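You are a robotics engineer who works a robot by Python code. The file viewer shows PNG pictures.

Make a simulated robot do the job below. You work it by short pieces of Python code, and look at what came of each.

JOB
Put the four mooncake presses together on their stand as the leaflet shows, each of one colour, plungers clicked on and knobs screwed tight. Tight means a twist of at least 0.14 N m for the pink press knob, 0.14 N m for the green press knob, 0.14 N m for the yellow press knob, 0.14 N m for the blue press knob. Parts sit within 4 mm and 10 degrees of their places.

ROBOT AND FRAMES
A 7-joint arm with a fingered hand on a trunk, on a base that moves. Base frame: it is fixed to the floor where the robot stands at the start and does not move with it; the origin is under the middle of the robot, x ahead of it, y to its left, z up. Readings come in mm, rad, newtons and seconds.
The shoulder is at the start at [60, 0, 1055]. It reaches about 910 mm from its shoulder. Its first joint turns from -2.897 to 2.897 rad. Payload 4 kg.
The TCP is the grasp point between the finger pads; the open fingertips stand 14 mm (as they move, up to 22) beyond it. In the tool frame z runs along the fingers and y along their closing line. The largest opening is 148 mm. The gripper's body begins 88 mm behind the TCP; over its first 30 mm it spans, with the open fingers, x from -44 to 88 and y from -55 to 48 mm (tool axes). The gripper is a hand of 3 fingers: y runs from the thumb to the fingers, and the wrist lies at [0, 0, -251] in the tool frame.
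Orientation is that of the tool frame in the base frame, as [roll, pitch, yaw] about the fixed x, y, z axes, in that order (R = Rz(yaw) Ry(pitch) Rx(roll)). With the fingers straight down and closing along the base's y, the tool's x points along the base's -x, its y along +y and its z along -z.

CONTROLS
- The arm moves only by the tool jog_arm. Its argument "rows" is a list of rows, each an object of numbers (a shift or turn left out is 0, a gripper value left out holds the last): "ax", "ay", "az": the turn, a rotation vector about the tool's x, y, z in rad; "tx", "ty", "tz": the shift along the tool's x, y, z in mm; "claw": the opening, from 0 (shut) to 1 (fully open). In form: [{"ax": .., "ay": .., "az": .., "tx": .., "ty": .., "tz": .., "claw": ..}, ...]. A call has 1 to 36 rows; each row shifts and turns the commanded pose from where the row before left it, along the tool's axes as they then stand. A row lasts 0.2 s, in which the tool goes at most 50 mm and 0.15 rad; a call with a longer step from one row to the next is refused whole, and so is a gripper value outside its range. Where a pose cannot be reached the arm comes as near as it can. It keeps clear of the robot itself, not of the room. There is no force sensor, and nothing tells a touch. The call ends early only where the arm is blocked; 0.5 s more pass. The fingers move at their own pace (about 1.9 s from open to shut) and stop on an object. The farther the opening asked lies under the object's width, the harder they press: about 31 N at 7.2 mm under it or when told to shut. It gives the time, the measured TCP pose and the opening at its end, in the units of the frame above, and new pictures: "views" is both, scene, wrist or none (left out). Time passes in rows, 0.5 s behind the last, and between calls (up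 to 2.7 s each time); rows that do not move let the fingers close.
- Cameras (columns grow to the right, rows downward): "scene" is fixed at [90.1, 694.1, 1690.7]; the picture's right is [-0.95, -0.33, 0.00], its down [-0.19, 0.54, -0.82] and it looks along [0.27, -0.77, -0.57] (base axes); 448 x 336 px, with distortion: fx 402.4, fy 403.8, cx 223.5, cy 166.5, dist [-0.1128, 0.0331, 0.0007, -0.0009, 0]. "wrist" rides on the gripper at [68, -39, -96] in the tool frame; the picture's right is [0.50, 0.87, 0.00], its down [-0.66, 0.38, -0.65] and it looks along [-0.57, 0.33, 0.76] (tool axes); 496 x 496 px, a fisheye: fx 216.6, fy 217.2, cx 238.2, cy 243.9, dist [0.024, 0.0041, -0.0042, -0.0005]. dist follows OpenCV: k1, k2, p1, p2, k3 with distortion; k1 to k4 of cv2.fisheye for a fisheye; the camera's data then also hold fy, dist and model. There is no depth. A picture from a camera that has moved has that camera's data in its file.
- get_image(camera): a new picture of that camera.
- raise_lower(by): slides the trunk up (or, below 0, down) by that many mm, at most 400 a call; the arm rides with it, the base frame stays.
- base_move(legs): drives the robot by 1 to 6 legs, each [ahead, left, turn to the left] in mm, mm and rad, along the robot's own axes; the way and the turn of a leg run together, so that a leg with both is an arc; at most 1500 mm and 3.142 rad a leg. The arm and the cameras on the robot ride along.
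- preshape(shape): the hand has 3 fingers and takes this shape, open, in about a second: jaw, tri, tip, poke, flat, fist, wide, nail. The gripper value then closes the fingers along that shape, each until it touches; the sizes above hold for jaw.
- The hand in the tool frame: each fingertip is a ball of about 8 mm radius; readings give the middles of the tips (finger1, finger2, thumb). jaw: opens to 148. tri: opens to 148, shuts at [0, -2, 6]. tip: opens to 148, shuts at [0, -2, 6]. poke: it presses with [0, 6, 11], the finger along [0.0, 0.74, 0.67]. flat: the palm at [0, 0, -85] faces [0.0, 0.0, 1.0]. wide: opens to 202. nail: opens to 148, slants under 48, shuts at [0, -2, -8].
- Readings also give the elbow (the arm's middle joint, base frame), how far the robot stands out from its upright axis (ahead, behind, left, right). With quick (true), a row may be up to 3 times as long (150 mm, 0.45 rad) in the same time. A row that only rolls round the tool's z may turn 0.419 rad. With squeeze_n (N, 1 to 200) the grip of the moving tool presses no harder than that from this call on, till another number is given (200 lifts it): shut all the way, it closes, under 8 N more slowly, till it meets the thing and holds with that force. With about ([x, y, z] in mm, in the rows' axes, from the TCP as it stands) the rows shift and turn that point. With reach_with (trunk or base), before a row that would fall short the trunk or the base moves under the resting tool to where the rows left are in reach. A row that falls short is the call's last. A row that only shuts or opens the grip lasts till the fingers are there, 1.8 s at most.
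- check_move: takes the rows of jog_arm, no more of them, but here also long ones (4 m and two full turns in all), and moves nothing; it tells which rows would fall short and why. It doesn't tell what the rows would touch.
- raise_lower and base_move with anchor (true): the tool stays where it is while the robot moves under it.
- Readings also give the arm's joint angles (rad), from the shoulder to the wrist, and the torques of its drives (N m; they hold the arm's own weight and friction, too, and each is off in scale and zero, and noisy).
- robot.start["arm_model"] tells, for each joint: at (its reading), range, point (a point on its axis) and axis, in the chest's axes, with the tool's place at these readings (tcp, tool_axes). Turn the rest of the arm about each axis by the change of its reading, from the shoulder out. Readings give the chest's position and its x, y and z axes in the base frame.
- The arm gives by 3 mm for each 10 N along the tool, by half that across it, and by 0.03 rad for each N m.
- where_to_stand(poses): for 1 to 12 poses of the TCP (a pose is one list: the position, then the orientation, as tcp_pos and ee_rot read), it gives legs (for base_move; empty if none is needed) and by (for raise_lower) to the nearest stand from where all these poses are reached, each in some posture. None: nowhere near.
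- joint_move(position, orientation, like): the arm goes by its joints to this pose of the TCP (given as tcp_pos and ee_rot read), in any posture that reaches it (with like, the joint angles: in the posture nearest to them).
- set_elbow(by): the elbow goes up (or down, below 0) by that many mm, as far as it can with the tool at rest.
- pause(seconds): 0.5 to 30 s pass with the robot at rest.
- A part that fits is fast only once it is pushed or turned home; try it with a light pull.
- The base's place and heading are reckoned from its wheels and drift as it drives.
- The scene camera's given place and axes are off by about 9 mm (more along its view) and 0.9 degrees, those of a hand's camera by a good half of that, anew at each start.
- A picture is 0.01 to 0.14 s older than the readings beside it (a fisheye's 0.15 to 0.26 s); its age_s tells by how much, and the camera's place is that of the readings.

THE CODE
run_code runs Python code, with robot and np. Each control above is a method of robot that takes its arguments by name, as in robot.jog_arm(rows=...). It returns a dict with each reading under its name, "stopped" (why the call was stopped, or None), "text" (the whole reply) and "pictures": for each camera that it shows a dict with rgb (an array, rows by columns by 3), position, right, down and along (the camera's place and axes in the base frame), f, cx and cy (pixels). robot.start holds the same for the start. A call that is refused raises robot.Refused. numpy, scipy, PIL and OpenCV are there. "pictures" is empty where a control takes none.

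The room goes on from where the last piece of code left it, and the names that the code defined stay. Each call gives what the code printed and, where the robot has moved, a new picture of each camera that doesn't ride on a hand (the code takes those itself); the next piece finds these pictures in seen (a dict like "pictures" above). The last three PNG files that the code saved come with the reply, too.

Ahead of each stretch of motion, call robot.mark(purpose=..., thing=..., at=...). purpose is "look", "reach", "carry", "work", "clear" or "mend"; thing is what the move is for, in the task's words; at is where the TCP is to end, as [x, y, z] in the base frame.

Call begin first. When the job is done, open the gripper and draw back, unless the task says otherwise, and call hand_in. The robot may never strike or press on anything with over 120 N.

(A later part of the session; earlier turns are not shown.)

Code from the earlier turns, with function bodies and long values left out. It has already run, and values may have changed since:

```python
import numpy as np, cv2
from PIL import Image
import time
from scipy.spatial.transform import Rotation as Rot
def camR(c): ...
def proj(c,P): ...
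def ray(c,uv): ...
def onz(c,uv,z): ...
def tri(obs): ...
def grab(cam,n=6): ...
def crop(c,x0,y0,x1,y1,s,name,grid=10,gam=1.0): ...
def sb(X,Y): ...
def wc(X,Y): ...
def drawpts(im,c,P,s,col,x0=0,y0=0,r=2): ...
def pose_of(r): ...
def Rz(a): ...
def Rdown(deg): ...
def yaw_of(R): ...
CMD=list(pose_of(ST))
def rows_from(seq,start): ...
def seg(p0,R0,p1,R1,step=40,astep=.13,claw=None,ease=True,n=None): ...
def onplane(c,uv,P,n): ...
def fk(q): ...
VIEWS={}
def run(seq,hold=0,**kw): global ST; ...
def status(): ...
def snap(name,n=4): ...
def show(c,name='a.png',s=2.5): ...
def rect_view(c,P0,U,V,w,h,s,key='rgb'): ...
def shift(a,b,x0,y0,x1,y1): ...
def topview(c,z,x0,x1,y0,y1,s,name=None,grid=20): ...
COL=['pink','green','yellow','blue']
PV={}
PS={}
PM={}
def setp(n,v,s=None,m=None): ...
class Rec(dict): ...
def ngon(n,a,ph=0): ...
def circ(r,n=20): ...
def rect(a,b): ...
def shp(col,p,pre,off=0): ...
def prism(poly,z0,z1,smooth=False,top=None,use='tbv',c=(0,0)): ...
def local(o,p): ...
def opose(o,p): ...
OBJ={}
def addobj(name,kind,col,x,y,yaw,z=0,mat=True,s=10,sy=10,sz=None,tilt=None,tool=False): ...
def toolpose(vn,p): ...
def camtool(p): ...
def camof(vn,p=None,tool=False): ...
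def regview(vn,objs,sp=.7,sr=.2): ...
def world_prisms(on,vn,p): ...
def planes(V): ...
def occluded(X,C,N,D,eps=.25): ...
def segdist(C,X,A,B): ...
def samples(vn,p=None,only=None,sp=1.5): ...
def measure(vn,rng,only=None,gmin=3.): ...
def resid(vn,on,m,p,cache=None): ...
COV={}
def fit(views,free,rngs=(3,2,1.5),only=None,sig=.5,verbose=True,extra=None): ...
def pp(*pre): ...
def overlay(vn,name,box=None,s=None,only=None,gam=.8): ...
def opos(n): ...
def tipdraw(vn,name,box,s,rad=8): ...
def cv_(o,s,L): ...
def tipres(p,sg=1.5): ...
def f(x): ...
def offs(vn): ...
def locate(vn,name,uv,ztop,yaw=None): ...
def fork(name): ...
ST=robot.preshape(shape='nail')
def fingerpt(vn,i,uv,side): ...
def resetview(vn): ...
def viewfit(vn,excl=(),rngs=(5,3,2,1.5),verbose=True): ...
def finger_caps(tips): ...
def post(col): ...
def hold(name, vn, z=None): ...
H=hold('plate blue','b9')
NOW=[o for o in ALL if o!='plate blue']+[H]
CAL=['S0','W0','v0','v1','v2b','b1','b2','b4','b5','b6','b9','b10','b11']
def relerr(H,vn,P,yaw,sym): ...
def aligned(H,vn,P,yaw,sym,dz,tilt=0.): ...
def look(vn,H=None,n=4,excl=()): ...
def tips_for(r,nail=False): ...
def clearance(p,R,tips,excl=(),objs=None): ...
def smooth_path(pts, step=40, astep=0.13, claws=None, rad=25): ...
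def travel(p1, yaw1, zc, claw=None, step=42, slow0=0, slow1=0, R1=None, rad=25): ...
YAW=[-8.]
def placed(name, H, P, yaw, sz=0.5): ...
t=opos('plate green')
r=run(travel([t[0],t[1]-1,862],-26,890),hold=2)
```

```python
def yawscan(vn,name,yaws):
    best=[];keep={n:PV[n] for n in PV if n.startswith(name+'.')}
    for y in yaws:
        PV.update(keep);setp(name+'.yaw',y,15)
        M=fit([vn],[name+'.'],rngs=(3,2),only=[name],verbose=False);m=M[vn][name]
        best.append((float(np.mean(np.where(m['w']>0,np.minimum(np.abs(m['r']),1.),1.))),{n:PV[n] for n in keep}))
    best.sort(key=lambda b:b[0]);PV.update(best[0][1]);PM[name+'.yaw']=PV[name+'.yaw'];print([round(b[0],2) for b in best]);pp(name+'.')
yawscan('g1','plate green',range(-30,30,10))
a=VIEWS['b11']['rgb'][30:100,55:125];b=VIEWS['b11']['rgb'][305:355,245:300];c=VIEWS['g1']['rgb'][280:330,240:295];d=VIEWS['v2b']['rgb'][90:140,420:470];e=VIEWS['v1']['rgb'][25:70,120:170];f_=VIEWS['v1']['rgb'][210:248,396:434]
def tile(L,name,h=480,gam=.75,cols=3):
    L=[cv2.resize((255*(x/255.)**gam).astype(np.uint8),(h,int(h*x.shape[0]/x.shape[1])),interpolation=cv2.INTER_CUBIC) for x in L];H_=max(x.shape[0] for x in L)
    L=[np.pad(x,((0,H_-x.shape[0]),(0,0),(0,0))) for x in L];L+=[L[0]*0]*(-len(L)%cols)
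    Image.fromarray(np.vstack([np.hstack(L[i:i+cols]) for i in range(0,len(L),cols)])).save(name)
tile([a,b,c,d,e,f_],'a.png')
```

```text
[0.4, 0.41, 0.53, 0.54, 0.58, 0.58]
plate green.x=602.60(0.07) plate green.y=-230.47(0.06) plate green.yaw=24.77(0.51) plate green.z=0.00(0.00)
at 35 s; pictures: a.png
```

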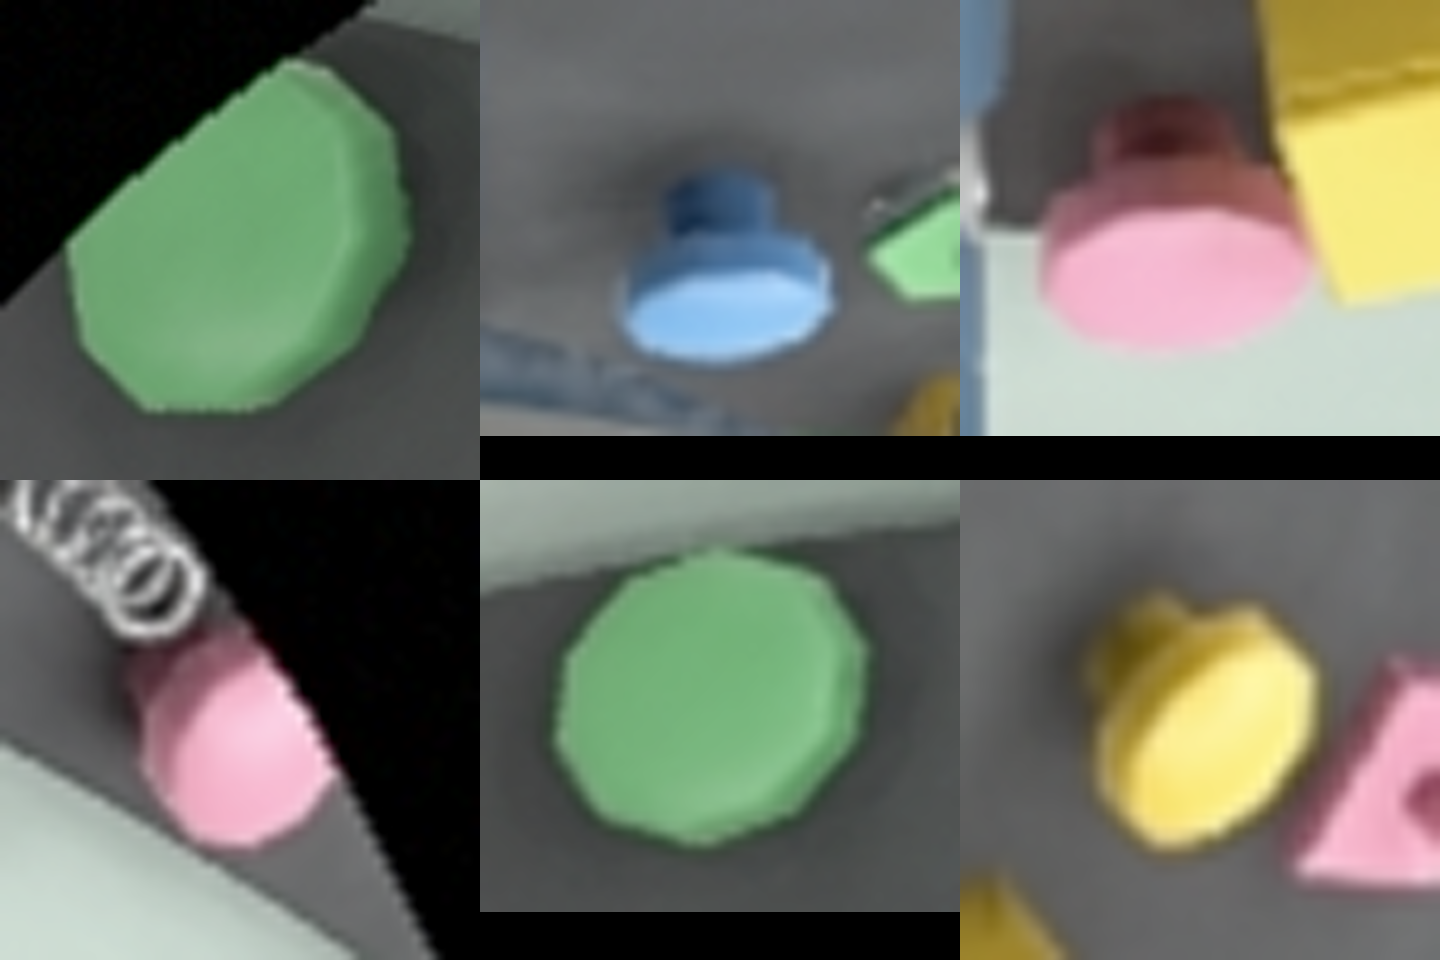

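```python
src=open('fitlib.py').read()
src=src.replace("return [prism(circ(p['kn_sr']),0,p['kn_h0'],True,use='bv'),prism(circ(p['kn_r']),p['kn_h1'],p['kn_h'],True,use='')]",
"return [prism(circ(p['kn_sr']),0,p['kn_h1'],True,use='bv'),prism(ngon(10,p['kn_r']),p['kn_h1'],p['kn_h']-p['kn_ch'],True,use='Bv'),prism(ngon(10,p['kn_r']),p['kn_h']-p['kn_ch'],p['kn_h'],True,top=ngon(10,p['kn_r']-p['kn_ch']),use='t')]")
src=src.replace("-.6 if OBJ[key[0]]['kind'] in('knob','spring')","-.6 if OBJ[key[0]]['kind'] in('spring',)")
open('fitlib.py','w').write(src);exec(src)
setp('kn_ch',1,.5);setp('kn_r',18.5,2);setp('kn_h1',16,3);setp('kn_h',25,3);setp('kn_sr',10,1)
KN_=['knob '+c for c in COL]
for k in KN_: setp(k+'.yaw',0,20)
P_=[tri([(camof('v1'),(142,46.5)),(camof('v0'),(204.5,234)),(camof('S0'),sb(1293,224))]),tri([(camof('b11'),(273.2,340.7)),(camof('S0'),sb(647,446))]),tri([(camof('g1'),(264.8,309)),(camof('S0'),sb(321,515))]),tri([(camof('v1'),(415.5,229)),(camof('S0'),sb(513,655))])]
print(P_)
for k,(P,e) in zip(('green','blue','pink','yellow'),P_): setp('knob %s.x'%k,P[0],5);setp('knob %s.y'%k,P[1],5)
setp('kn_h',np.mean([P[2] for P,e in P_])-PV['mat_z'],2);setp('kn_h1',PV['kn_h']-9,2)
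CAL+=['b12','g1']
fit(CAL,lambda n:n.startswith(('kn','knob')),rngs=(3,2,1.5),only=KN_);pp('kn')
fit(['g1'],['plate green.'],rngs=(3,2,1.5),only=['plate green']);pp('plate green.')
overlay('g1','a.png',(130,140,350,330));overlay('b11','b.png',(40,20,330,360))
```

```text
[(array([ 360.213, -571.769,  829.011]), [0.2, 0.1, 0.1]), (array([ 616.419, -281.678,  830.282]), [0.7, 0.7]), (array([ 743.521, -183.261,  828.148]), [1.3, 1.3]), (array([ 609.983, -124.673,  828.312]), [0.7, 0.7])]
S0 n 99 med|r| 0.21; W0 n 122 med|r| 0.15; v0 n 87 med|r| 0.19; v1 n 67 med|r| 0.13; v2b n 22 med|r| 0.31; b11 n 63 med|r| 0.18; b12 n 62 med|r| 0.14; g1 n 49 med|r| 0.22; 
kn_sr=9.82(0.14) kn_h0=14.00(3.00) kn_h1=16.56(0.25) kn_h=24.75(0.16) kn_r=18.16(0.13) knob pink.x=743.11(0.27) knob pink.y=-182.77(0.25) knob pink.yaw=10.18(3.37) knob pink.z=0.00(0.00) knob green.x=360.73(0.09) knob green.y=-571.03(0.13) knob green.yaw=7.71(1.25) knob green.z=0.00(0.00) knob yellow.x=610.62(0.24) knob yellow.y=-124.57(0.34) knob yellow.yaw=11.36(3.86) knob yellow.z=0.00(0.00) knob blue.x=616.30(0.22) knob blue.y=-282.98(0.20) knob blue.yaw=-3.35(2.65) knob blue.z=0.00(0.00) kn_ch=0.27(0.14)
g1 n 135 med|r| 0.32; 
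plate green.x=602.40(0.08) plate green.y=-230.42(0.06) plate green.yaw=25.16(0.56) plate green.z=0.00(0.00)
at 35 s; pictures: a.png, b.png
```

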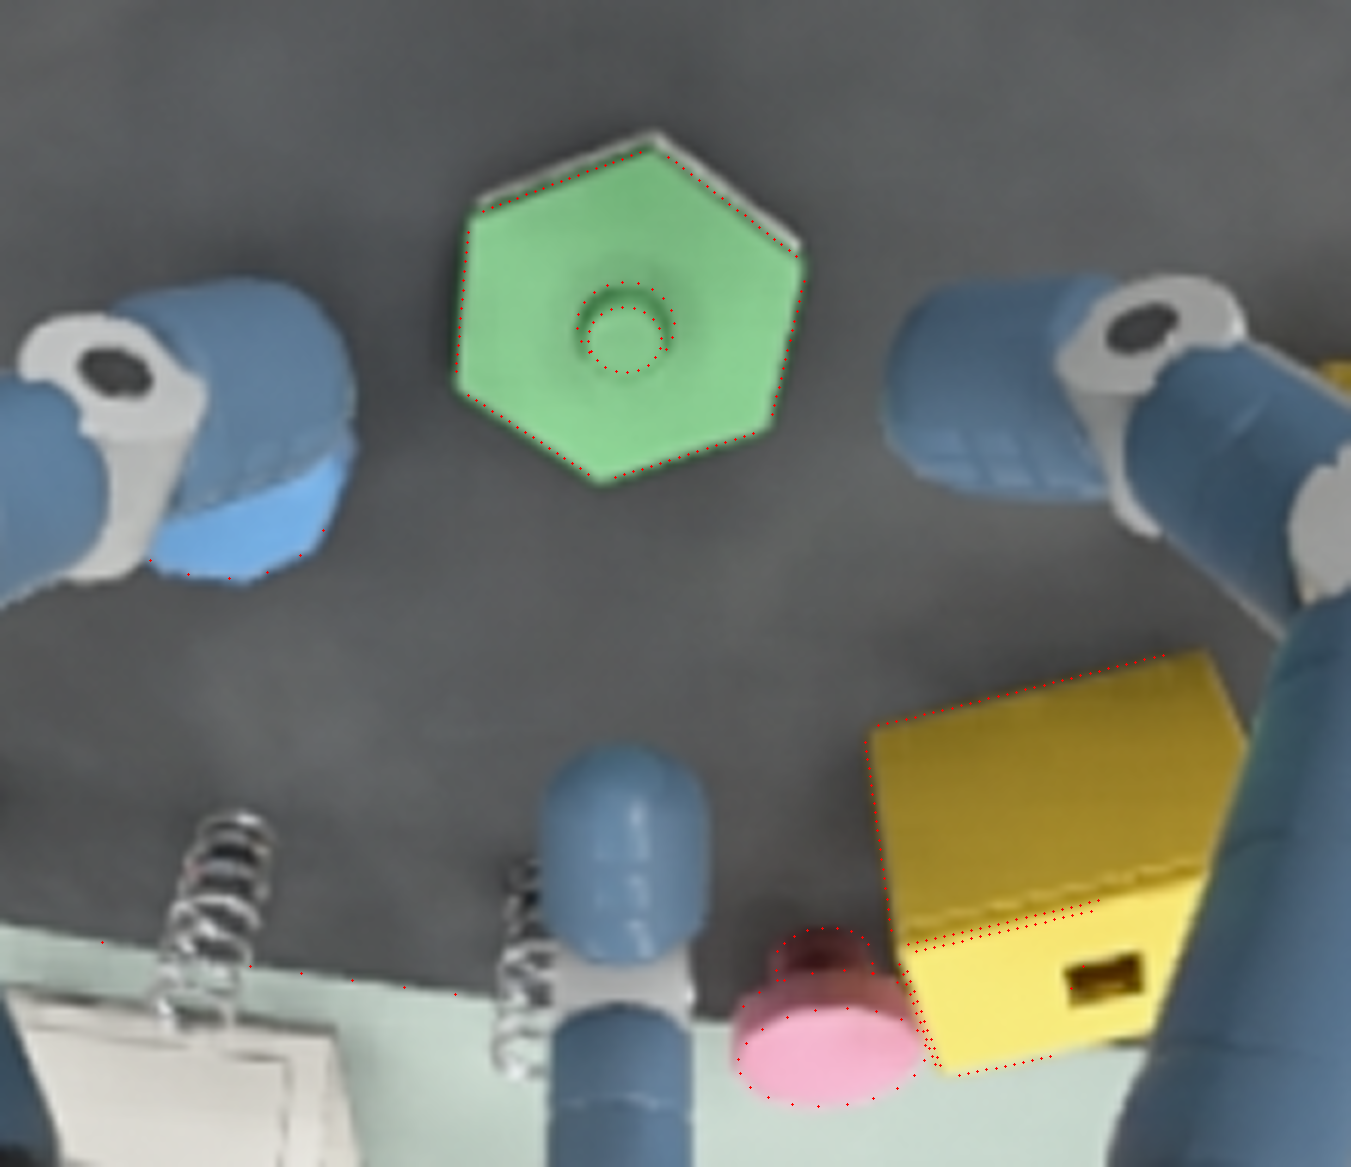

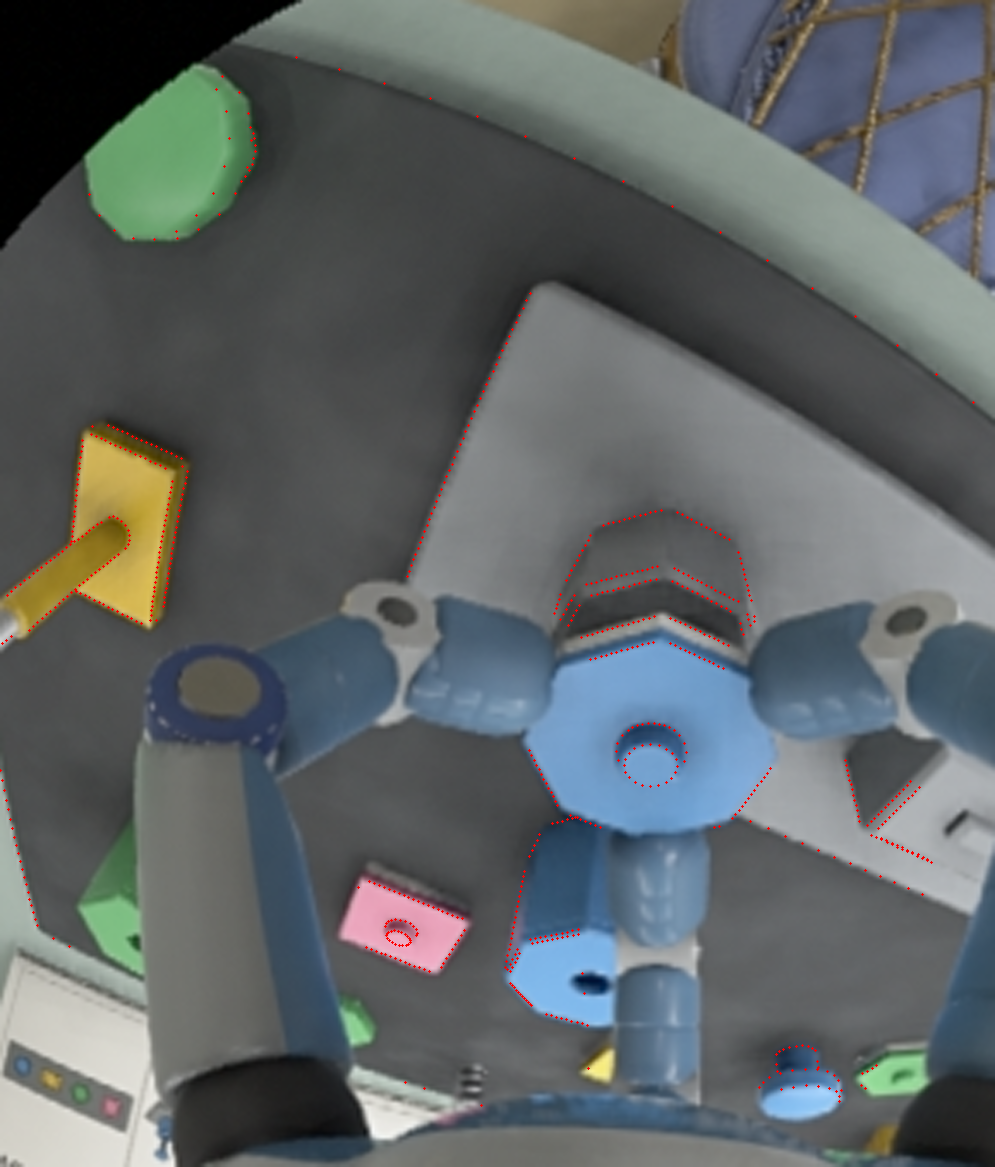

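```python
setp('pl_green',20.6,.3)
M=fit(CAL,lambda n:True,rngs=(2,1.5,1.2),extra=[lambda p:tipres(p,4)],verbose=False)
pp('cam.','mat_z','plate green.','plunger pink.','plunger blue.','shell yellow.')
t=opos('plate green');gy=PV['plate green.yaw']-90
print(clearance(np.array([t[0],t[1],812]),Rdown(gy),tips_for(33,True),['plate green']))
def descend_to(vn,p,yaw,claw=None,step=13,turn_part=.55,hold=2,zoff=None):
    dp,dR=offs(vn);p=np.array(p,float)-[dp[0],dp[1],dp[2] if zoff is None else zoff];p0,R0=CMD;R1=dR.T@Rdown(yaw)
    ang=np.linalg.norm(Rot.from_matrix(R0.T@R1).as_rotvec());seq=[]
    mid=np.array([p[0],p[1],p0[2]+(p[2]-p0[2])*turn_part])
    seq=seg(p0,R0,mid,R1,step=step,astep=.14,claw=claw,ease=False)
    n=max(2,int(np.ceil((mid[2]-p[2])/step))+1)
    for u in np.linspace(0,1,n+1)[1:]: seq.append((mid+(p-mid)*(1-(1-u)**1.6),R1,None))
    YAW[0]=yaw
    return run(seq,hold=hold)
r=descend_to('g1',[t[0]-.8,t[1],816],gy,claw=.375,turn_part=.3,zoff=.5);print(r['fingertips'])
look('g2',excl=['plate green']);print(toolpose('g2',PV)[0]);overlay('g2','a.png',(90,120,400,330))
```

```text
cam.x=3.14(0.75) cam.y=3.44(0.75) cam.z=-8.54(0.85) cam.a=0.28(0.08) cam.b=0.15(0.08) cam.c=-0.38(0.10) cam.f=0.00(0.00) cam.cx=0.04(0.23) cam.cy=0.21(0.21)
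mat_z=806.96(0.88)
plate green.x=601.37(1.00) plate green.y=-231.00(0.93) plate green.yaw=25.81(0.45) plate green.z=0.00(0.00)
plunger pink.x=627.51(1.20) plunger pink.y=-44.37(1.16) plunger pink.yaw=-1.97(0.61) plunger pink.z=0.00(0.00)
plunger blue.x=541.36(1.17) plunger blue.y=-38.50(1.16) plunger blue.yaw=-11.00(1.47) plunger blue.z=0.00(0.00)
shell yellow.x=683.42(1.14) shell yellow.y=-151.34(1.04) shell yellow.yaw=22.39(0.36) shell yellow.z=0.00(0.00)
[(7.0, 'knob blue'), (25.3, 'knob yellow')]
t 37.8 tcp [ 600.5 -233.2  816.2] err [-0.285 -0.239  0.7  ] yaw -64.09 rerr [-0.358 -0.149  0.115] w 54.8 q [-0.677, 0.841, -0.691, 1.707, 0.682, 0.852, -0.773] tau [0.05, -12.86, -1.86, -2.98, -0.02, 0.09, 0.09] chest [58.9, -320.4, 1056.4]
[[31.1, 17.6, -4.4], [-31.4, 18.0, -4.5], [0.4, -34.9, -4.2]]
g2 n 576 med|r| 0.14; 
[ 601.09  -230.204  817.036]
at 38 s; pictures: scene, a.png
```

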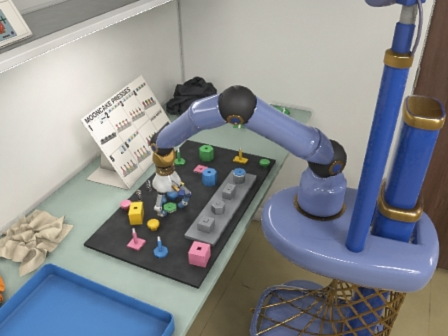

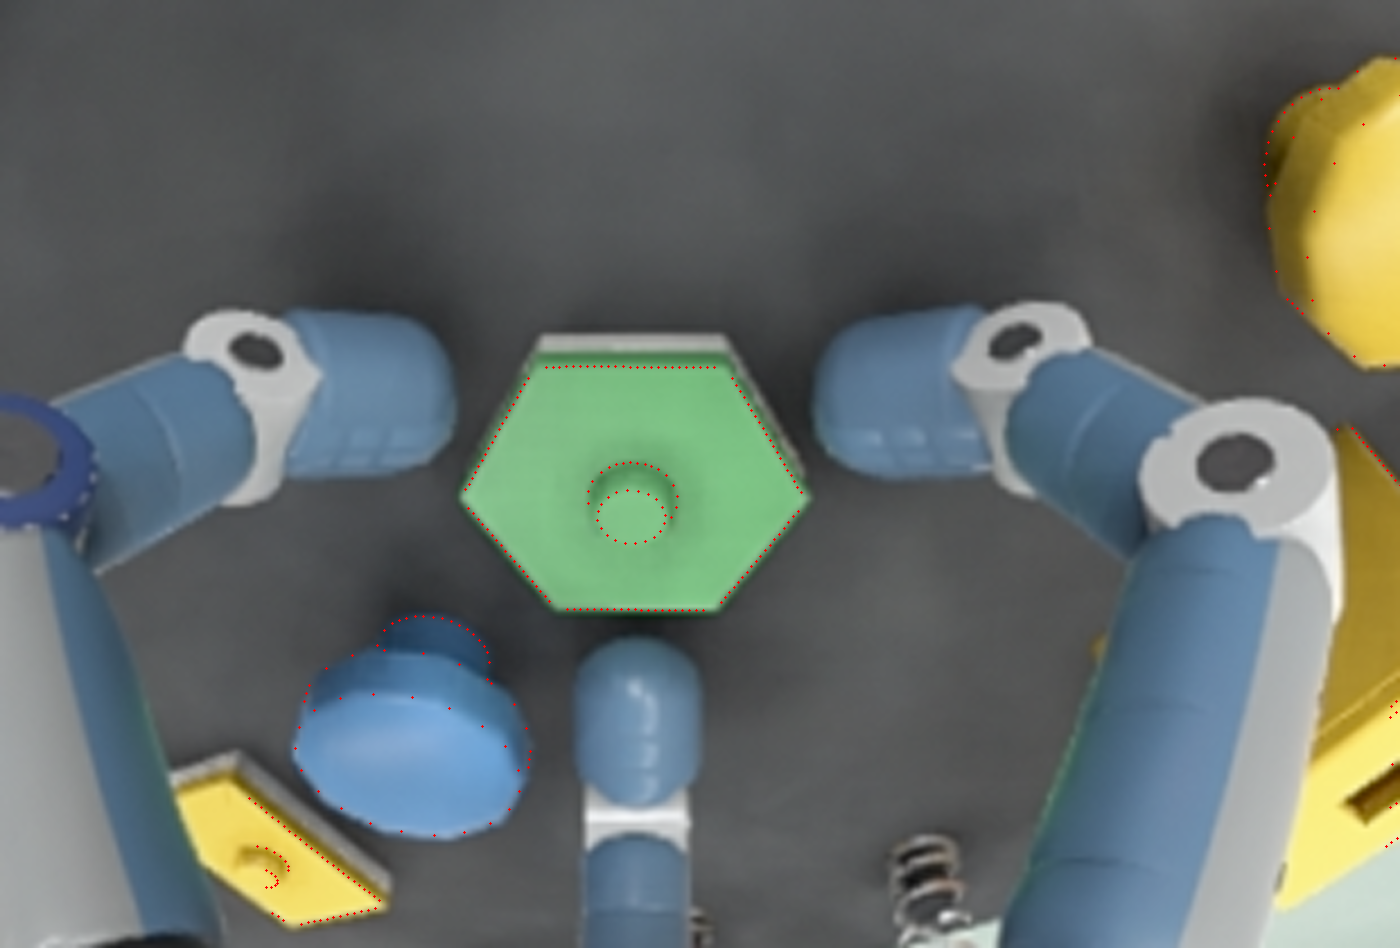

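```python
CAL.append('g2')
def nail_close(zc=809.8,c1=.345):
    p0,R=CMD[0].copy(),CMD[1];dz=zc-p0[2]
    r=run([(p0+[0,0,dz*.5],R,c1),(p0+[0,0,dz],R,None),(p0+[0,0,dz],R,0.)],hold=2,squeeze_n=5);print(r['fingertips']);return r
def grasped(name,vn):
    # the part still rests on its support, gripped: fit it there and make the held copy
    fork(name);snap(vn);regview(vn,NOW);viewfit(vn,[name],rngs=(4,2.5,1.5,1.2));fit([vn],[name+'.'],rngs=(4,3,2,1.2),only=[name]);pp(name+'.')
    H=hold(name,vn);pp(H+'.');NOW.remove(name);NOW.append(H);return H
nail_close()
H=grasped('plate green','g3');overlay('g3','a.png',(140,160,330,310))
robot.mark(purpose='carry',thing='green plate',at=list(post('green')+[0,0,5]))
r=run(seg(*CMD,CMD[0]+[0,0,24],CMD[1],step=8,ease=False),hold=2);print(r['fingertips'])
look('g4',H);overlay('g4','b.png',(140,160,330,310))
```

```text
t 39.2 tcp [ 600.7 -232.8  810.1] err [-0.085  0.161  0.3  ] yaw -64.09 rerr [-0.387 -0.088  0.115] w 39.9 q [-0.67, 0.852, -0.682, 1.705, 0.688, 0.84, -0.778] tau [0.18, -14.58, -1.84, -3.49, 0.16, -0.15, 0.05] chest [58.9, -320.4, 1056.2]
[[22.5, 13.1, -9.8], [-23.3, 12.8, -10.6], [0.4, -27.6, -9.2]]
g3 n 586 med|r| 0.13; 
g3 n 63 med|r| 0.16; 
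plate green.x=601.28(0.07) plate green.y=-230.42(0.10) plate green.yaw=24.42(0.56) plate green.z=0.00(0.00)
H plate green.x=-0.01(0.00) H plate green.y=0.09(0.00) H plate green.yaw=88.53(0.00) H plate green.z=-3.85(0.00) H plate green.rx=0.00(0.00) H plate green.ry=0.00(0.00)
t 40.3 tcp [ 600.3 -233.   834.2] err [-0.485 -0.039  0.4  ] yaw -64.09 rerr [-0.358 -0.149  0.115] w 38.6 q [-0.686, 0.808, -0.705, 1.703, 0.653, 0.878, -0.754] tau [0.02, -13.92, -2.33, -4.15, -0.12, 0.2, 0.08] chest [59.1, -320.3, 1056.3]
[[23.4, 13.7, -8.8], [-22.1, 13.4, -9.8], [0.0, -27.1, -8.6]]
g4 n 582 med|r| 0.17; 
g4 n 102 med|r| 0.21; 
H plate green.x=1.01(0.41) H plate green.y=-0.02(0.20) H plate green.yaw=86.94(0.51) H plate green.z=-2.89(0.43) H plate green.rx=-2.25(0.68) H plate green.ry=-5.15(0.63)
at 40 s; pictures: scene, a.png, b.png
```

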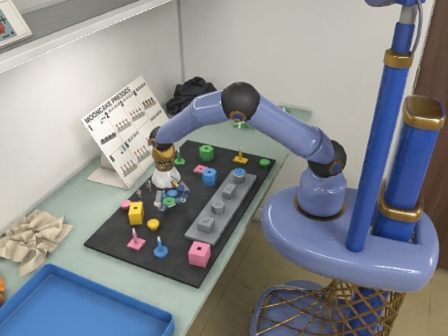

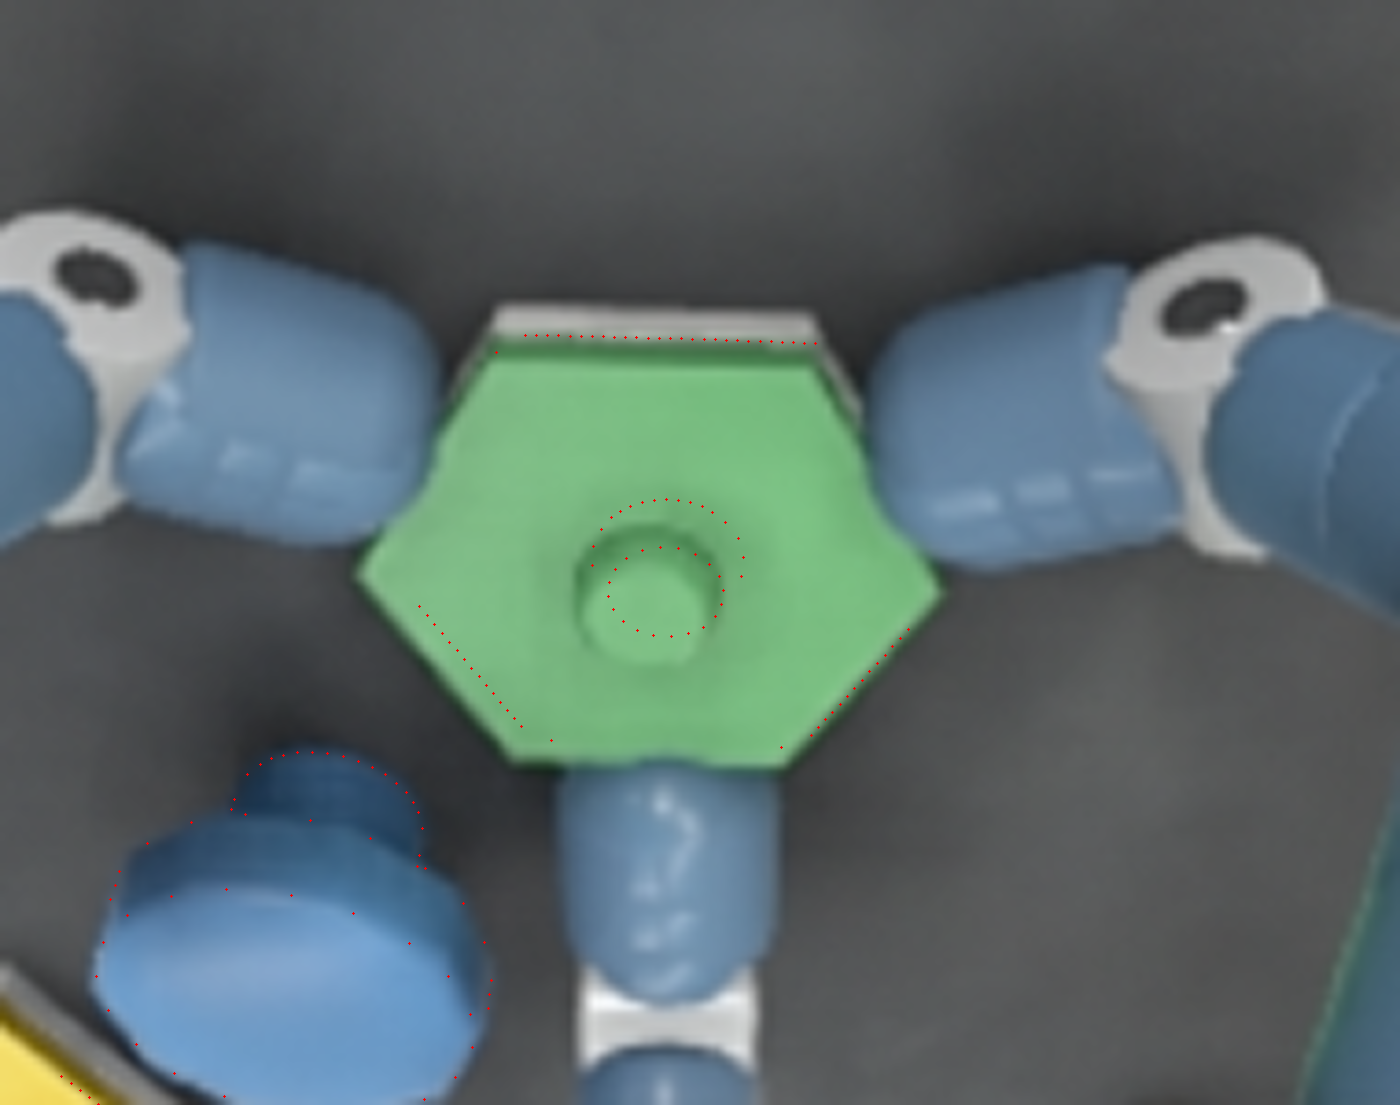

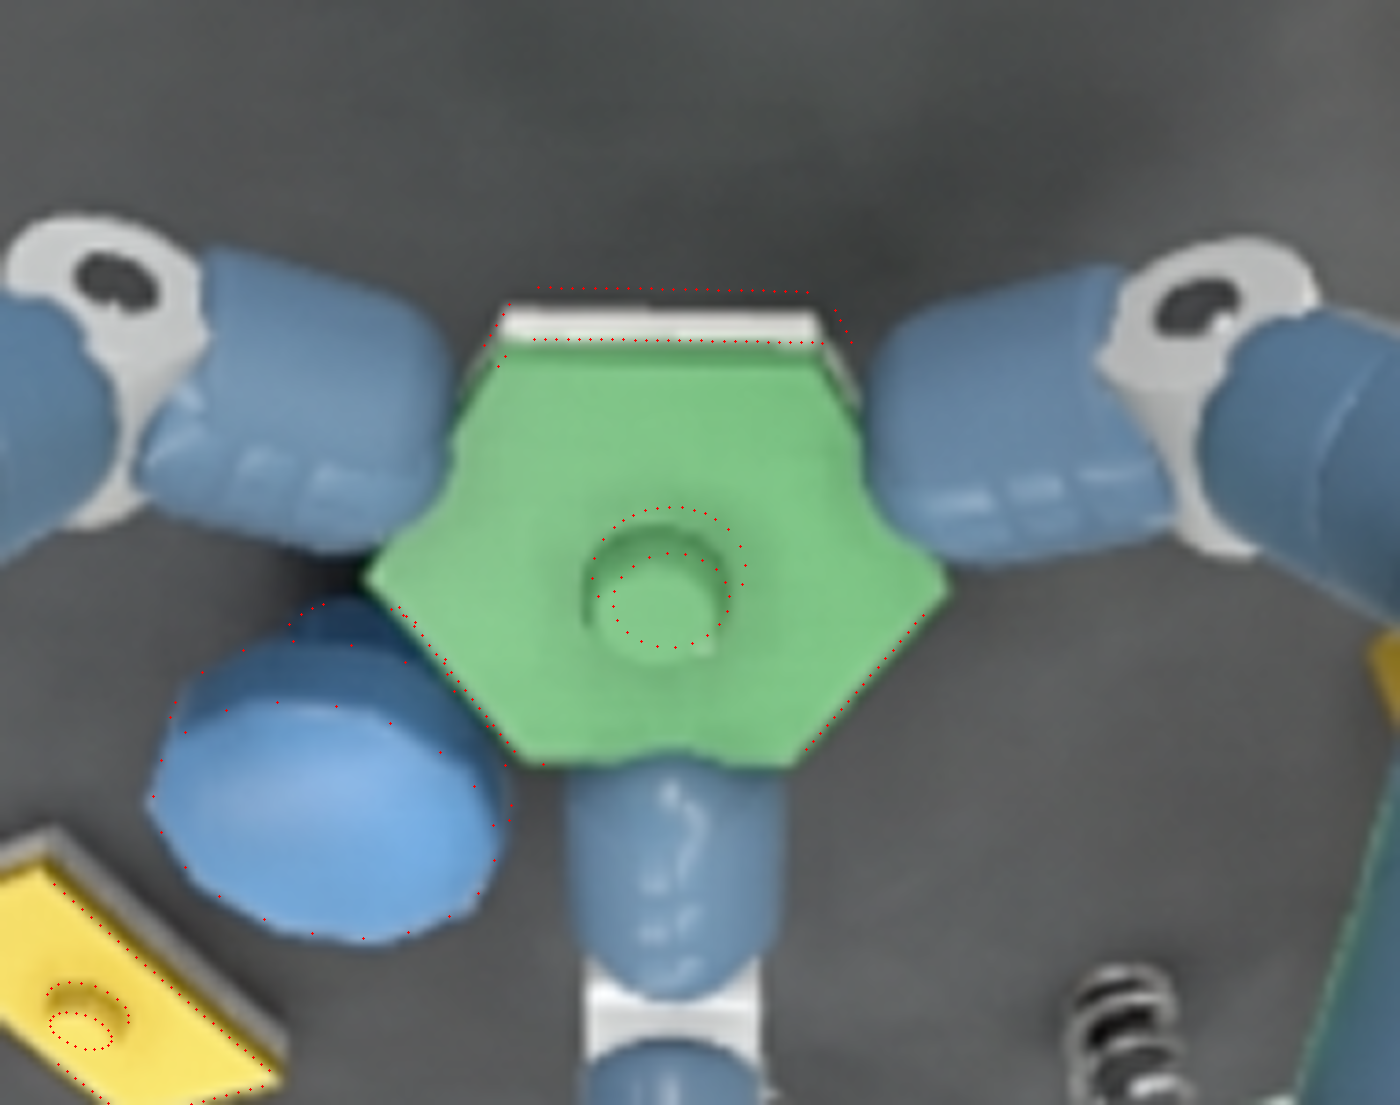

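```python
src=open('fitlib.py').read()
src=src.replace("prism(shp(c,p,'pl'),0,p['pl_t'],use='tb' if o['tool'] else 't')","prism(shp(c,p,'pl',p['pl_go']),0,p['pl_g'],use='b'),prism(shp(c,p,'pl'),p['pl_g'],p['pl_t'],use='tb')")
open('fitlib.py','w').write(src);exec(src)
setp('pl_g',5.3,1);setp('pl_go',0,.3)
def escore(vn,name):
    m=measure(vn,1.5,only=[name]).get(name)
    if m is None: return 9
    return float(np.mean(np.where(m['w']>0,np.minimum(np.abs(m['d']),1.)*m['w']+(1-m['w'])*.8,1.)))
def multifit(vn,name,span=3,yaws=(0,),top=3,free=None):
    keep={n:PV[n] for n in PV if n.startswith(name+'.')};c=[];g=np.arange(-span,span+.01,1.)
    for dy_ in yaws:
        for dx in g:
            for dy in g:
                PV.update(keep);PV[name+'.x']+=dx;PV[name+'.y']+=dy;PV[name+'.yaw']+=dy_;c.append((escore(vn,name),dx,dy,dy_))
    c.sort();best=[]
    for s_,dx,dy,dy_ in c[:top]:
        PV.update(keep);PV[name+'.x']+=dx;PV[name+'.y']+=dy;PV[name+'.yaw']+=dy_
        fit([vn],free or [name+'.'],rngs=(2,1.5,1.2),only=[name],verbose=False);best.append((escore(vn,name),{n:PV[n] for n in keep}))
    best.sort(key=lambda b:b[0]);PV.update(best[0][1]);print('scores',[round(b[0],2) for b in best],end=' ');pp(name+'.')
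def grasped(name,vn,span=4,yaws=(0,)):
    fork(name);snap(vn);regview(vn,NOW);viewfit(vn,[name],rngs=(4,2.5,1.5,1.2))
    for k in ('.x','.y'): PS[name+k]=10
    PS[name+'.yaw']=10
    multifit(vn,name,span,yaws)
    H=hold(name,vn);pp(H+'.');NOW.remove(name);NOW.append(H);return H
def look(vn,H=None,n=4,excl=(),span=0):
    snap(vn,n);regview(vn,NOW);viewfit(vn,excl,rngs=(4,2.5,1.5,1.2))
    if H:
        if span: multifit(vn,H,span)
        else: fit([vn],[H+'.'],rngs=(2,1.5,1.2),only=[H]);pp(H+'.')
t0=time.time();multifit('g3','plate green');print(time.time()-t0)
del OBJ[H];H=hold('plate green','g3');pp(H+'.');multifit('g4',H,1)
CAL+=['g3']
M=fit(CAL,lambda n:True,rngs=(1.5,1.2),extra=[lambda p:tipres(p,4)],verbose=False);pp('pl_','stud','cam.')
fit(['g4'],['g4.'],rngs=(1.5,1.2));del OBJ[H];H=hold('plate green','g3');multifit('g4',H,1)
overlay('g4','b.png',(140,160,330,310))
```

```text
scores [0.32, 0.32, 0.36] plate green.x=602.30(0.09) plate green.y=-233.05(0.14) plate green.yaw=24.24(0.48) plate green.z=0.00(0.00)
3.3363029956817627
H plate green.x=2.81(0.41) H plate green.y=-0.14(0.20) H plate green.yaw=88.35(0.51) H plate green.z=-3.86(0.43) H plate green.rx=0.00(0.68) H plate green.ry=0.00(0.63)
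scores [0.26, 0.26, 0.53] H plate green.x=3.31(0.35) H plate green.y=0.77(0.19) H plate green.yaw=88.69(0.61) H plate green.z=-4.60(0.46) H plate green.rx=0.21(0.83) H plate green.ry=-1.16(0.57)
pl_t=8.06(0.06) pl_pink=20.50(0.05) pl_green=20.52(0.04) pl_yellow=15.33(0.10) pl_yellowL=25.49(0.10) pl_blue=20.51(0.03) pl_g=4.41(0.07) pl_go=-0.03(0.03)
stud_r=4.57(0.04) stud_h=3.99(0.08) stud_rb=6.11(0.04)
cam.x=4.16(0.58) cam.y=2.48(0.58) cam.z=-7.59(0.84) cam.a=0.30(0.07) cam.b=0.13(0.07) cam.c=-0.45(0.08) cam.f=0.00(0.00) cam.cx=0.05(0.22) cam.cy=0.18(0.19)
g4 n 684 med|r| 0.24; 
scores [0.17, 0.17, 0.37] H plate green.x=1.59(0.28) H plate green.y=-0.45(0.18) H plate green.yaw=89.14(0.41) H plate green.z=-4.19(0.37) H plate green.rx=-0.34(0.53) H plate green.ry=-0.34(0.53)
at 40 s; pictures: b.png
```

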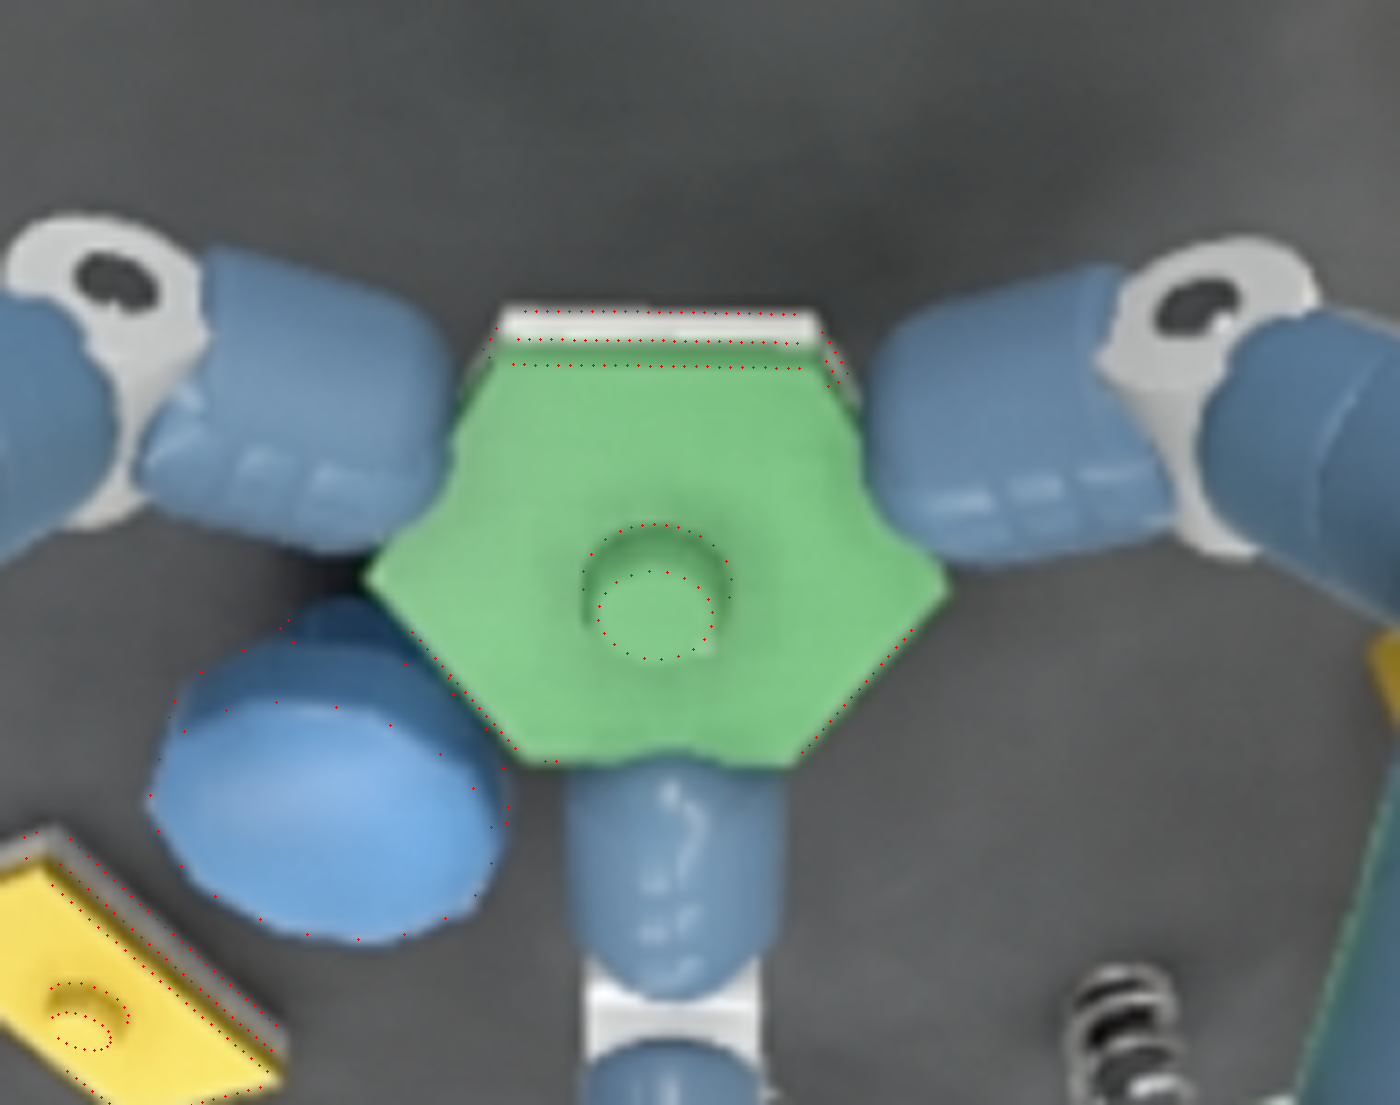

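```python
def toolfor(H,P,yaw,sym,near):
    R,t=opose(OBJ[H],PV);y=yaw-PV[H+'.yaw'];y+=sym*round((near-y)/sym)
    return np.array(P)-Rz(np.radians(y))@t,y
p,y=toolfor(H,post('green')+[0,0,10],PV['stand.yaw'],60,-95);print(p,y)
r=run(travel(p-[0,.8,.5],y,882,slow0=1,rad=18),hold=3)
look('g5',H);relerr(H,'g5',post('green'),PV['stand.yaw'],60);overlay('g5','a.png')
```

```text
[ 436.804 -258.195  864.547] -94.05207263111699
t 42.6 tcp [ 437.1 -259.   863.5] err [ 0.296 -0.005 -0.547] yaw -94.00 rerr [-0.047  0.152  0.053] w 38.2 q [-1.086, 0.447, -1.012, 2.325, 0.63, 0.672, -0.332] tau [0.24, -7.08, -0.92, -3.46, -0.13, 0.24, 0.08] chest [60.2, -320.9, 1054.5]
g5 n 1191 med|r| 0.29; 
g5 n 157 med|r| 0.17; 
H plate green.x=1.98(0.27) H plate green.y=-0.28(0.15) H plate green.yaw=88.35(0.41) H plate green.z=-4.54(0.32) H plate green.rx=0.41(0.49) H plate green.ry=-0.30(0.45)
part-target [ 1.672 -0.662  9.489] yaw err -0.75 tilt [-0.356 -0.285]
at 43 s; pictures: scene, a.png
```

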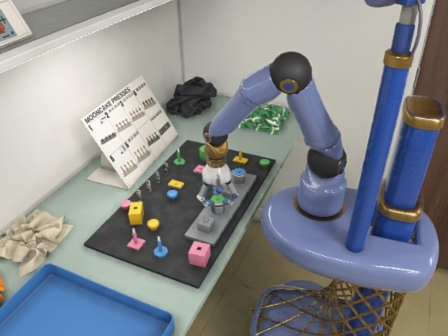

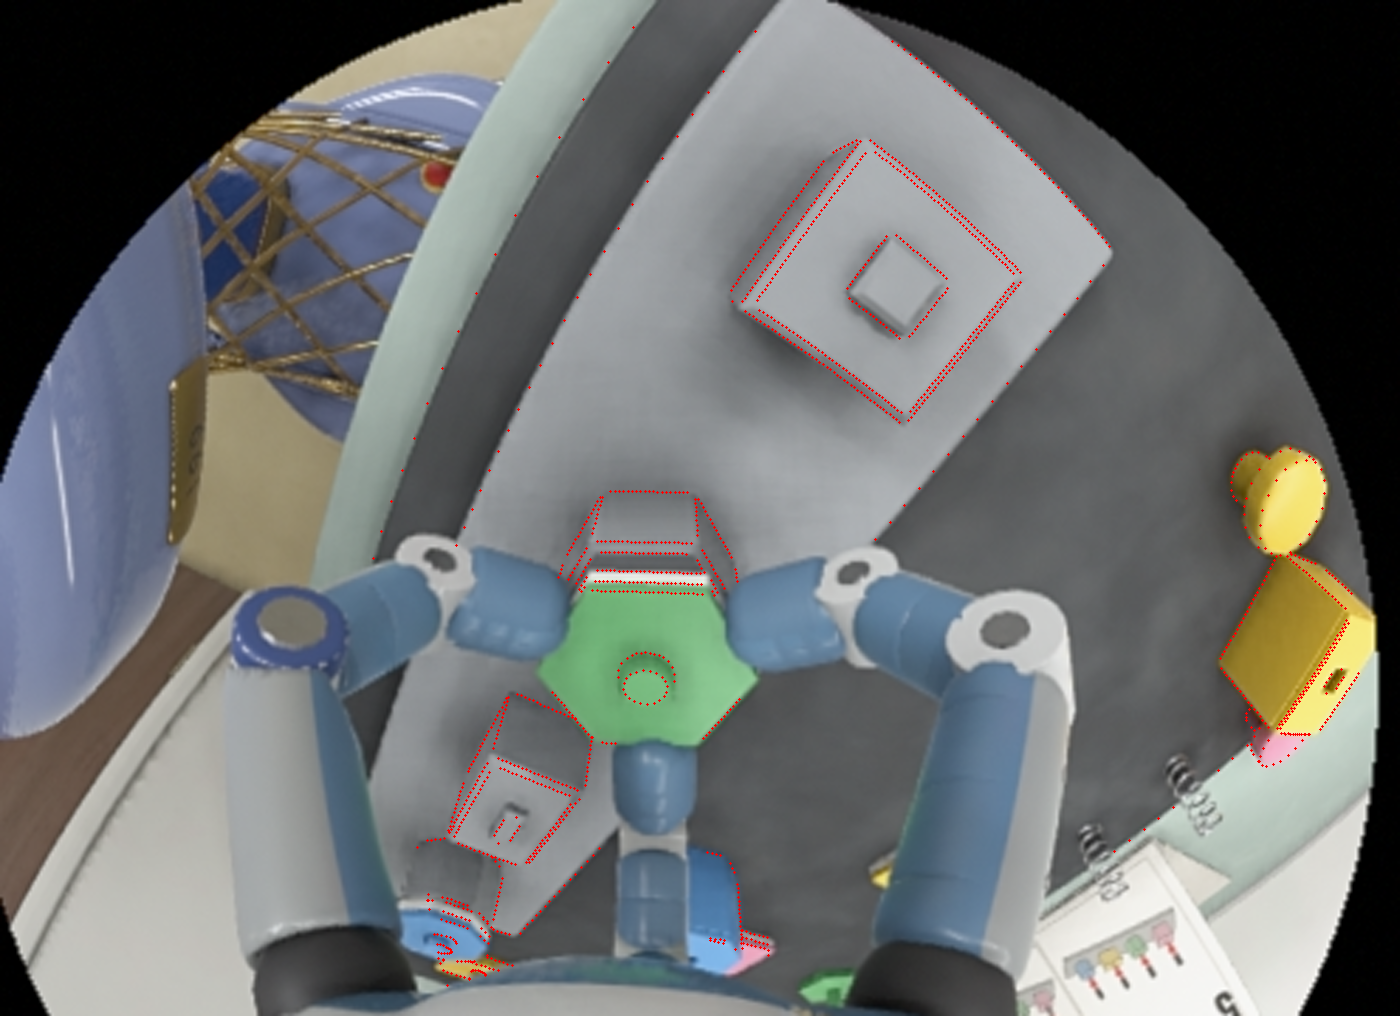

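```python
src=open('fitlib.py').read()
src=src.replace("L.append(prism(shp(cc,p,'boss'),p['post_h'],p['post_h']+p['boss_h'],c=cen,use='tv'))","L.append(prism(shp(cc,p,'boss'),p['post_h'],p['post_h']+p['boss_h']-p['boss_ch'],c=cen,use='b'));L.append(prism(shp(cc,p,'boss'),p['post_h']+p['boss_h']-p['boss_ch'],p['post_h']+p['boss_h'],top=shp(cc,p,'boss',-p['boss_ch']),c=cen,use='t'))")
open('fitlib.py','w').write(src);exec(src)
setp('boss_ch',1.2,.3)
for k,x in dict(pink=6.6,green=6.6,yellow=3.8,yellowL=9.5,blue=6.6).items(): setp('boss_'+k,x,1.5)
setp('boss_h',3.6,1)
CAL+=['g4','g5']
def BA(rngs=(2,1.5,1.2)):
    return fit(CAL,lambda n:True,rngs=rngs,extra=[lambda p:tipres(p,5)],verbose=False)
t0=time.time();M=BA();print(time.time()-t0)
pp('cam.','mat_z','st','post','boss','pl_',H+'.','g5.')
relerr(H,'g5',post('green'),PV['stand.yaw'],60);overlay('g5','a.png',(140,30,400,345))
```

```text
41.12513303756714
cam.x=4.74(0.46) cam.y=2.68(0.46) cam.z=-7.75(0.67) cam.a=0.31(0.07) cam.b=0.13(0.07) cam.c=-0.47(0.08) cam.f=0.00(0.00) cam.cx=-0.00(0.20) cam.cy=0.09(0.17)
mat_z=807.16(0.68)
st_a=49.43(0.11) st_b=189.06(0.21) st_t=12.62(0.20) st_sp=89.74(0.11) stud_r=4.60(0.03) stud_h=4.01(0.07) stand.x=432.14(0.46) stand.y=-304.34(0.49) stand.yaw=-4.89(0.06) stand.z=0.00(0.00) st_ch=0.77(0.24) stud_rb=6.13(0.03)
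post_h=43.31(0.15) post_pink=20.25(0.05) post_green=20.30(0.08) post_yellow=15.37(0.09) post_yellowL=25.34(0.10) post_blue=20.42(0.08) post_ch=1.65(0.12) post_ci=1.82(0.06)
boss_h=3.50(0.37) boss_pink=6.63(0.12) boss_green=6.89(0.60) boss_yellow=4.09(0.24) boss_yellowL=9.73(0.45) boss_blue=6.39(0.41) boss_ch=1.25(0.17)
pl_t=7.95(0.06) pl_pink=20.47(0.04) pl_green=20.50(0.03) pl_yellow=15.34(0.09) pl_yellowL=25.49(0.09) pl_blue=20.50(0.03) pl_g=4.29(0.07) pl_go=-0.01(0.03)
H plate green.x=1.23(0.48) H plate green.y=-0.13(0.44) H plate green.yaw=88.91(0.28) H plate green.z=-4.13(0.67) H plate green.rx=-0.16(0.33) H plate green.ry=-0.37(0.33)
g5.dx=1.12(0.44) g5.ax=-0.02(0.06) g5.dy=0.61(0.45) g5.ay=-0.03(0.06) g5.dz=0.58(0.22) g5.az=0.06(0.06)
part-target [ 1.657 -0.43   9.815] yaw err -0.15 tilt [-0.381  0.299]
at 43 s; pictures: a.png
```

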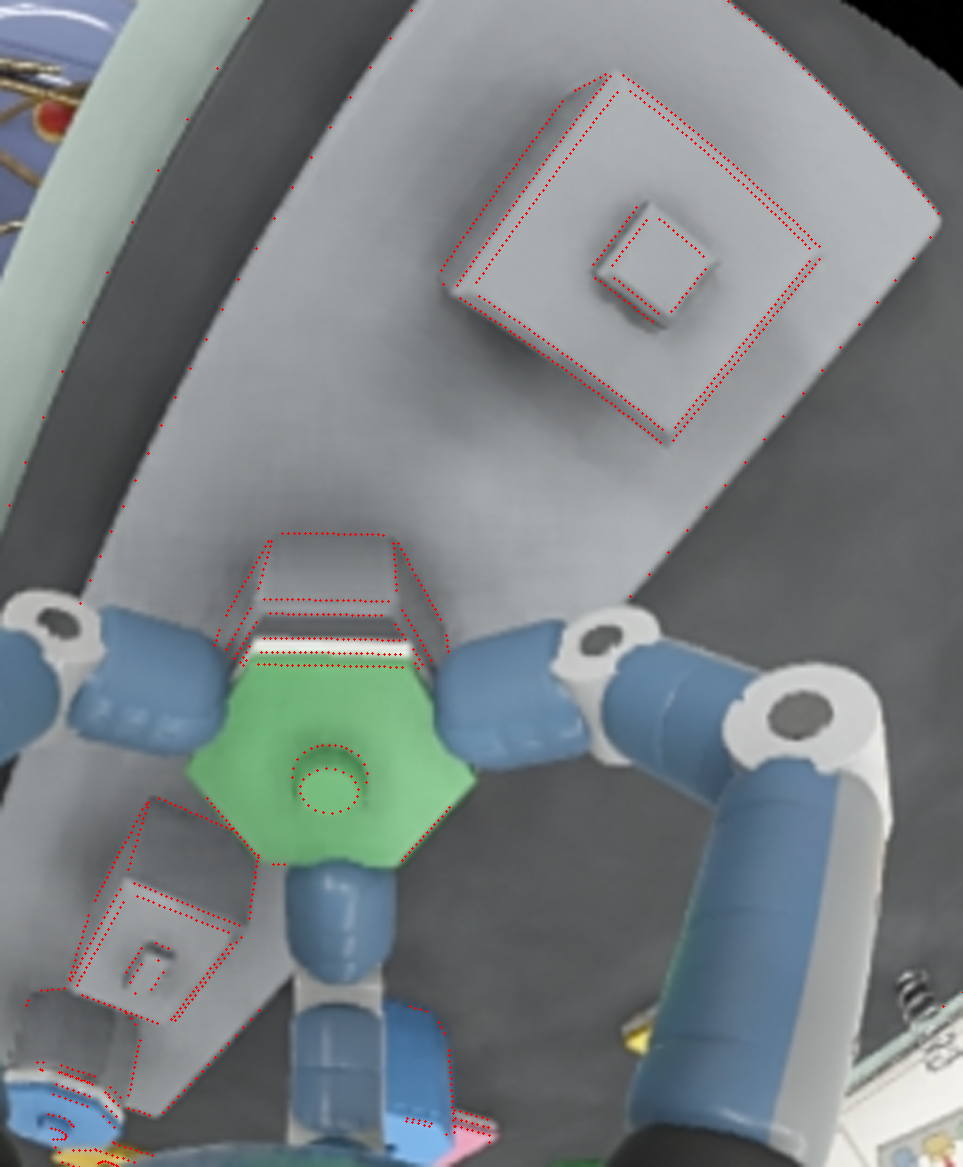

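```python
def lower(H,vn,P,yaw,sym,dz,drop=3.5,n=2,tilt=0,hold=2):
    p,R=aligned(H,vn,P,yaw,sym,dz,tilt);mid=np.array([p[0],p[1],max(CMD[0][2]-drop,p[2])])
    return run([(mid,R,None)]+(seg(mid,R,p,R,n=n,ease=False) if mid[2]-p[2]>.2 else []),hold=hold)
SY=PV['stand.yaw']
lower(H,'g5',post('green'),SY,60,-.6)
look('g6',H);relerr(H,'g6',post('green'),SY,60);overlay('g6','a.png',(160,150,330,280))
```

```text
part-target [ 1.657 -0.43   9.815] yaw err -0.15 tilt [-0.381  0.299]
t 43.8 tcp [ 434.3 -257.4  854.2] err [-0.844  1.165  0.568] yaw -94.00 rerr [-0.047  0.152 -0.1  ] w 38.6 q [-1.056, 0.464, -0.972, 2.335, 0.665, 0.644, -0.36] tau [-0.02, -7.56, -0.68, -2.21, -0.06, 0.2, 0.09] chest [60.1, -320.9, 1054.5]
g6 n 1099 med|r| 0.20; 
g6 n 153 med|r| 0.14; 
H plate green.x=2.04(0.28) H plate green.y=0.37(0.15) H plate green.yaw=89.54(0.39) H plate green.z=-4.22(0.32) H plate green.rx=0.30(0.50) H plate green.ry=-1.17(0.47)
part-target [ 0.096 -0.554 -0.311] yaw err 0.50 tilt [-1.21  -0.049]
at 44 s; pictures: scene, a.png
```

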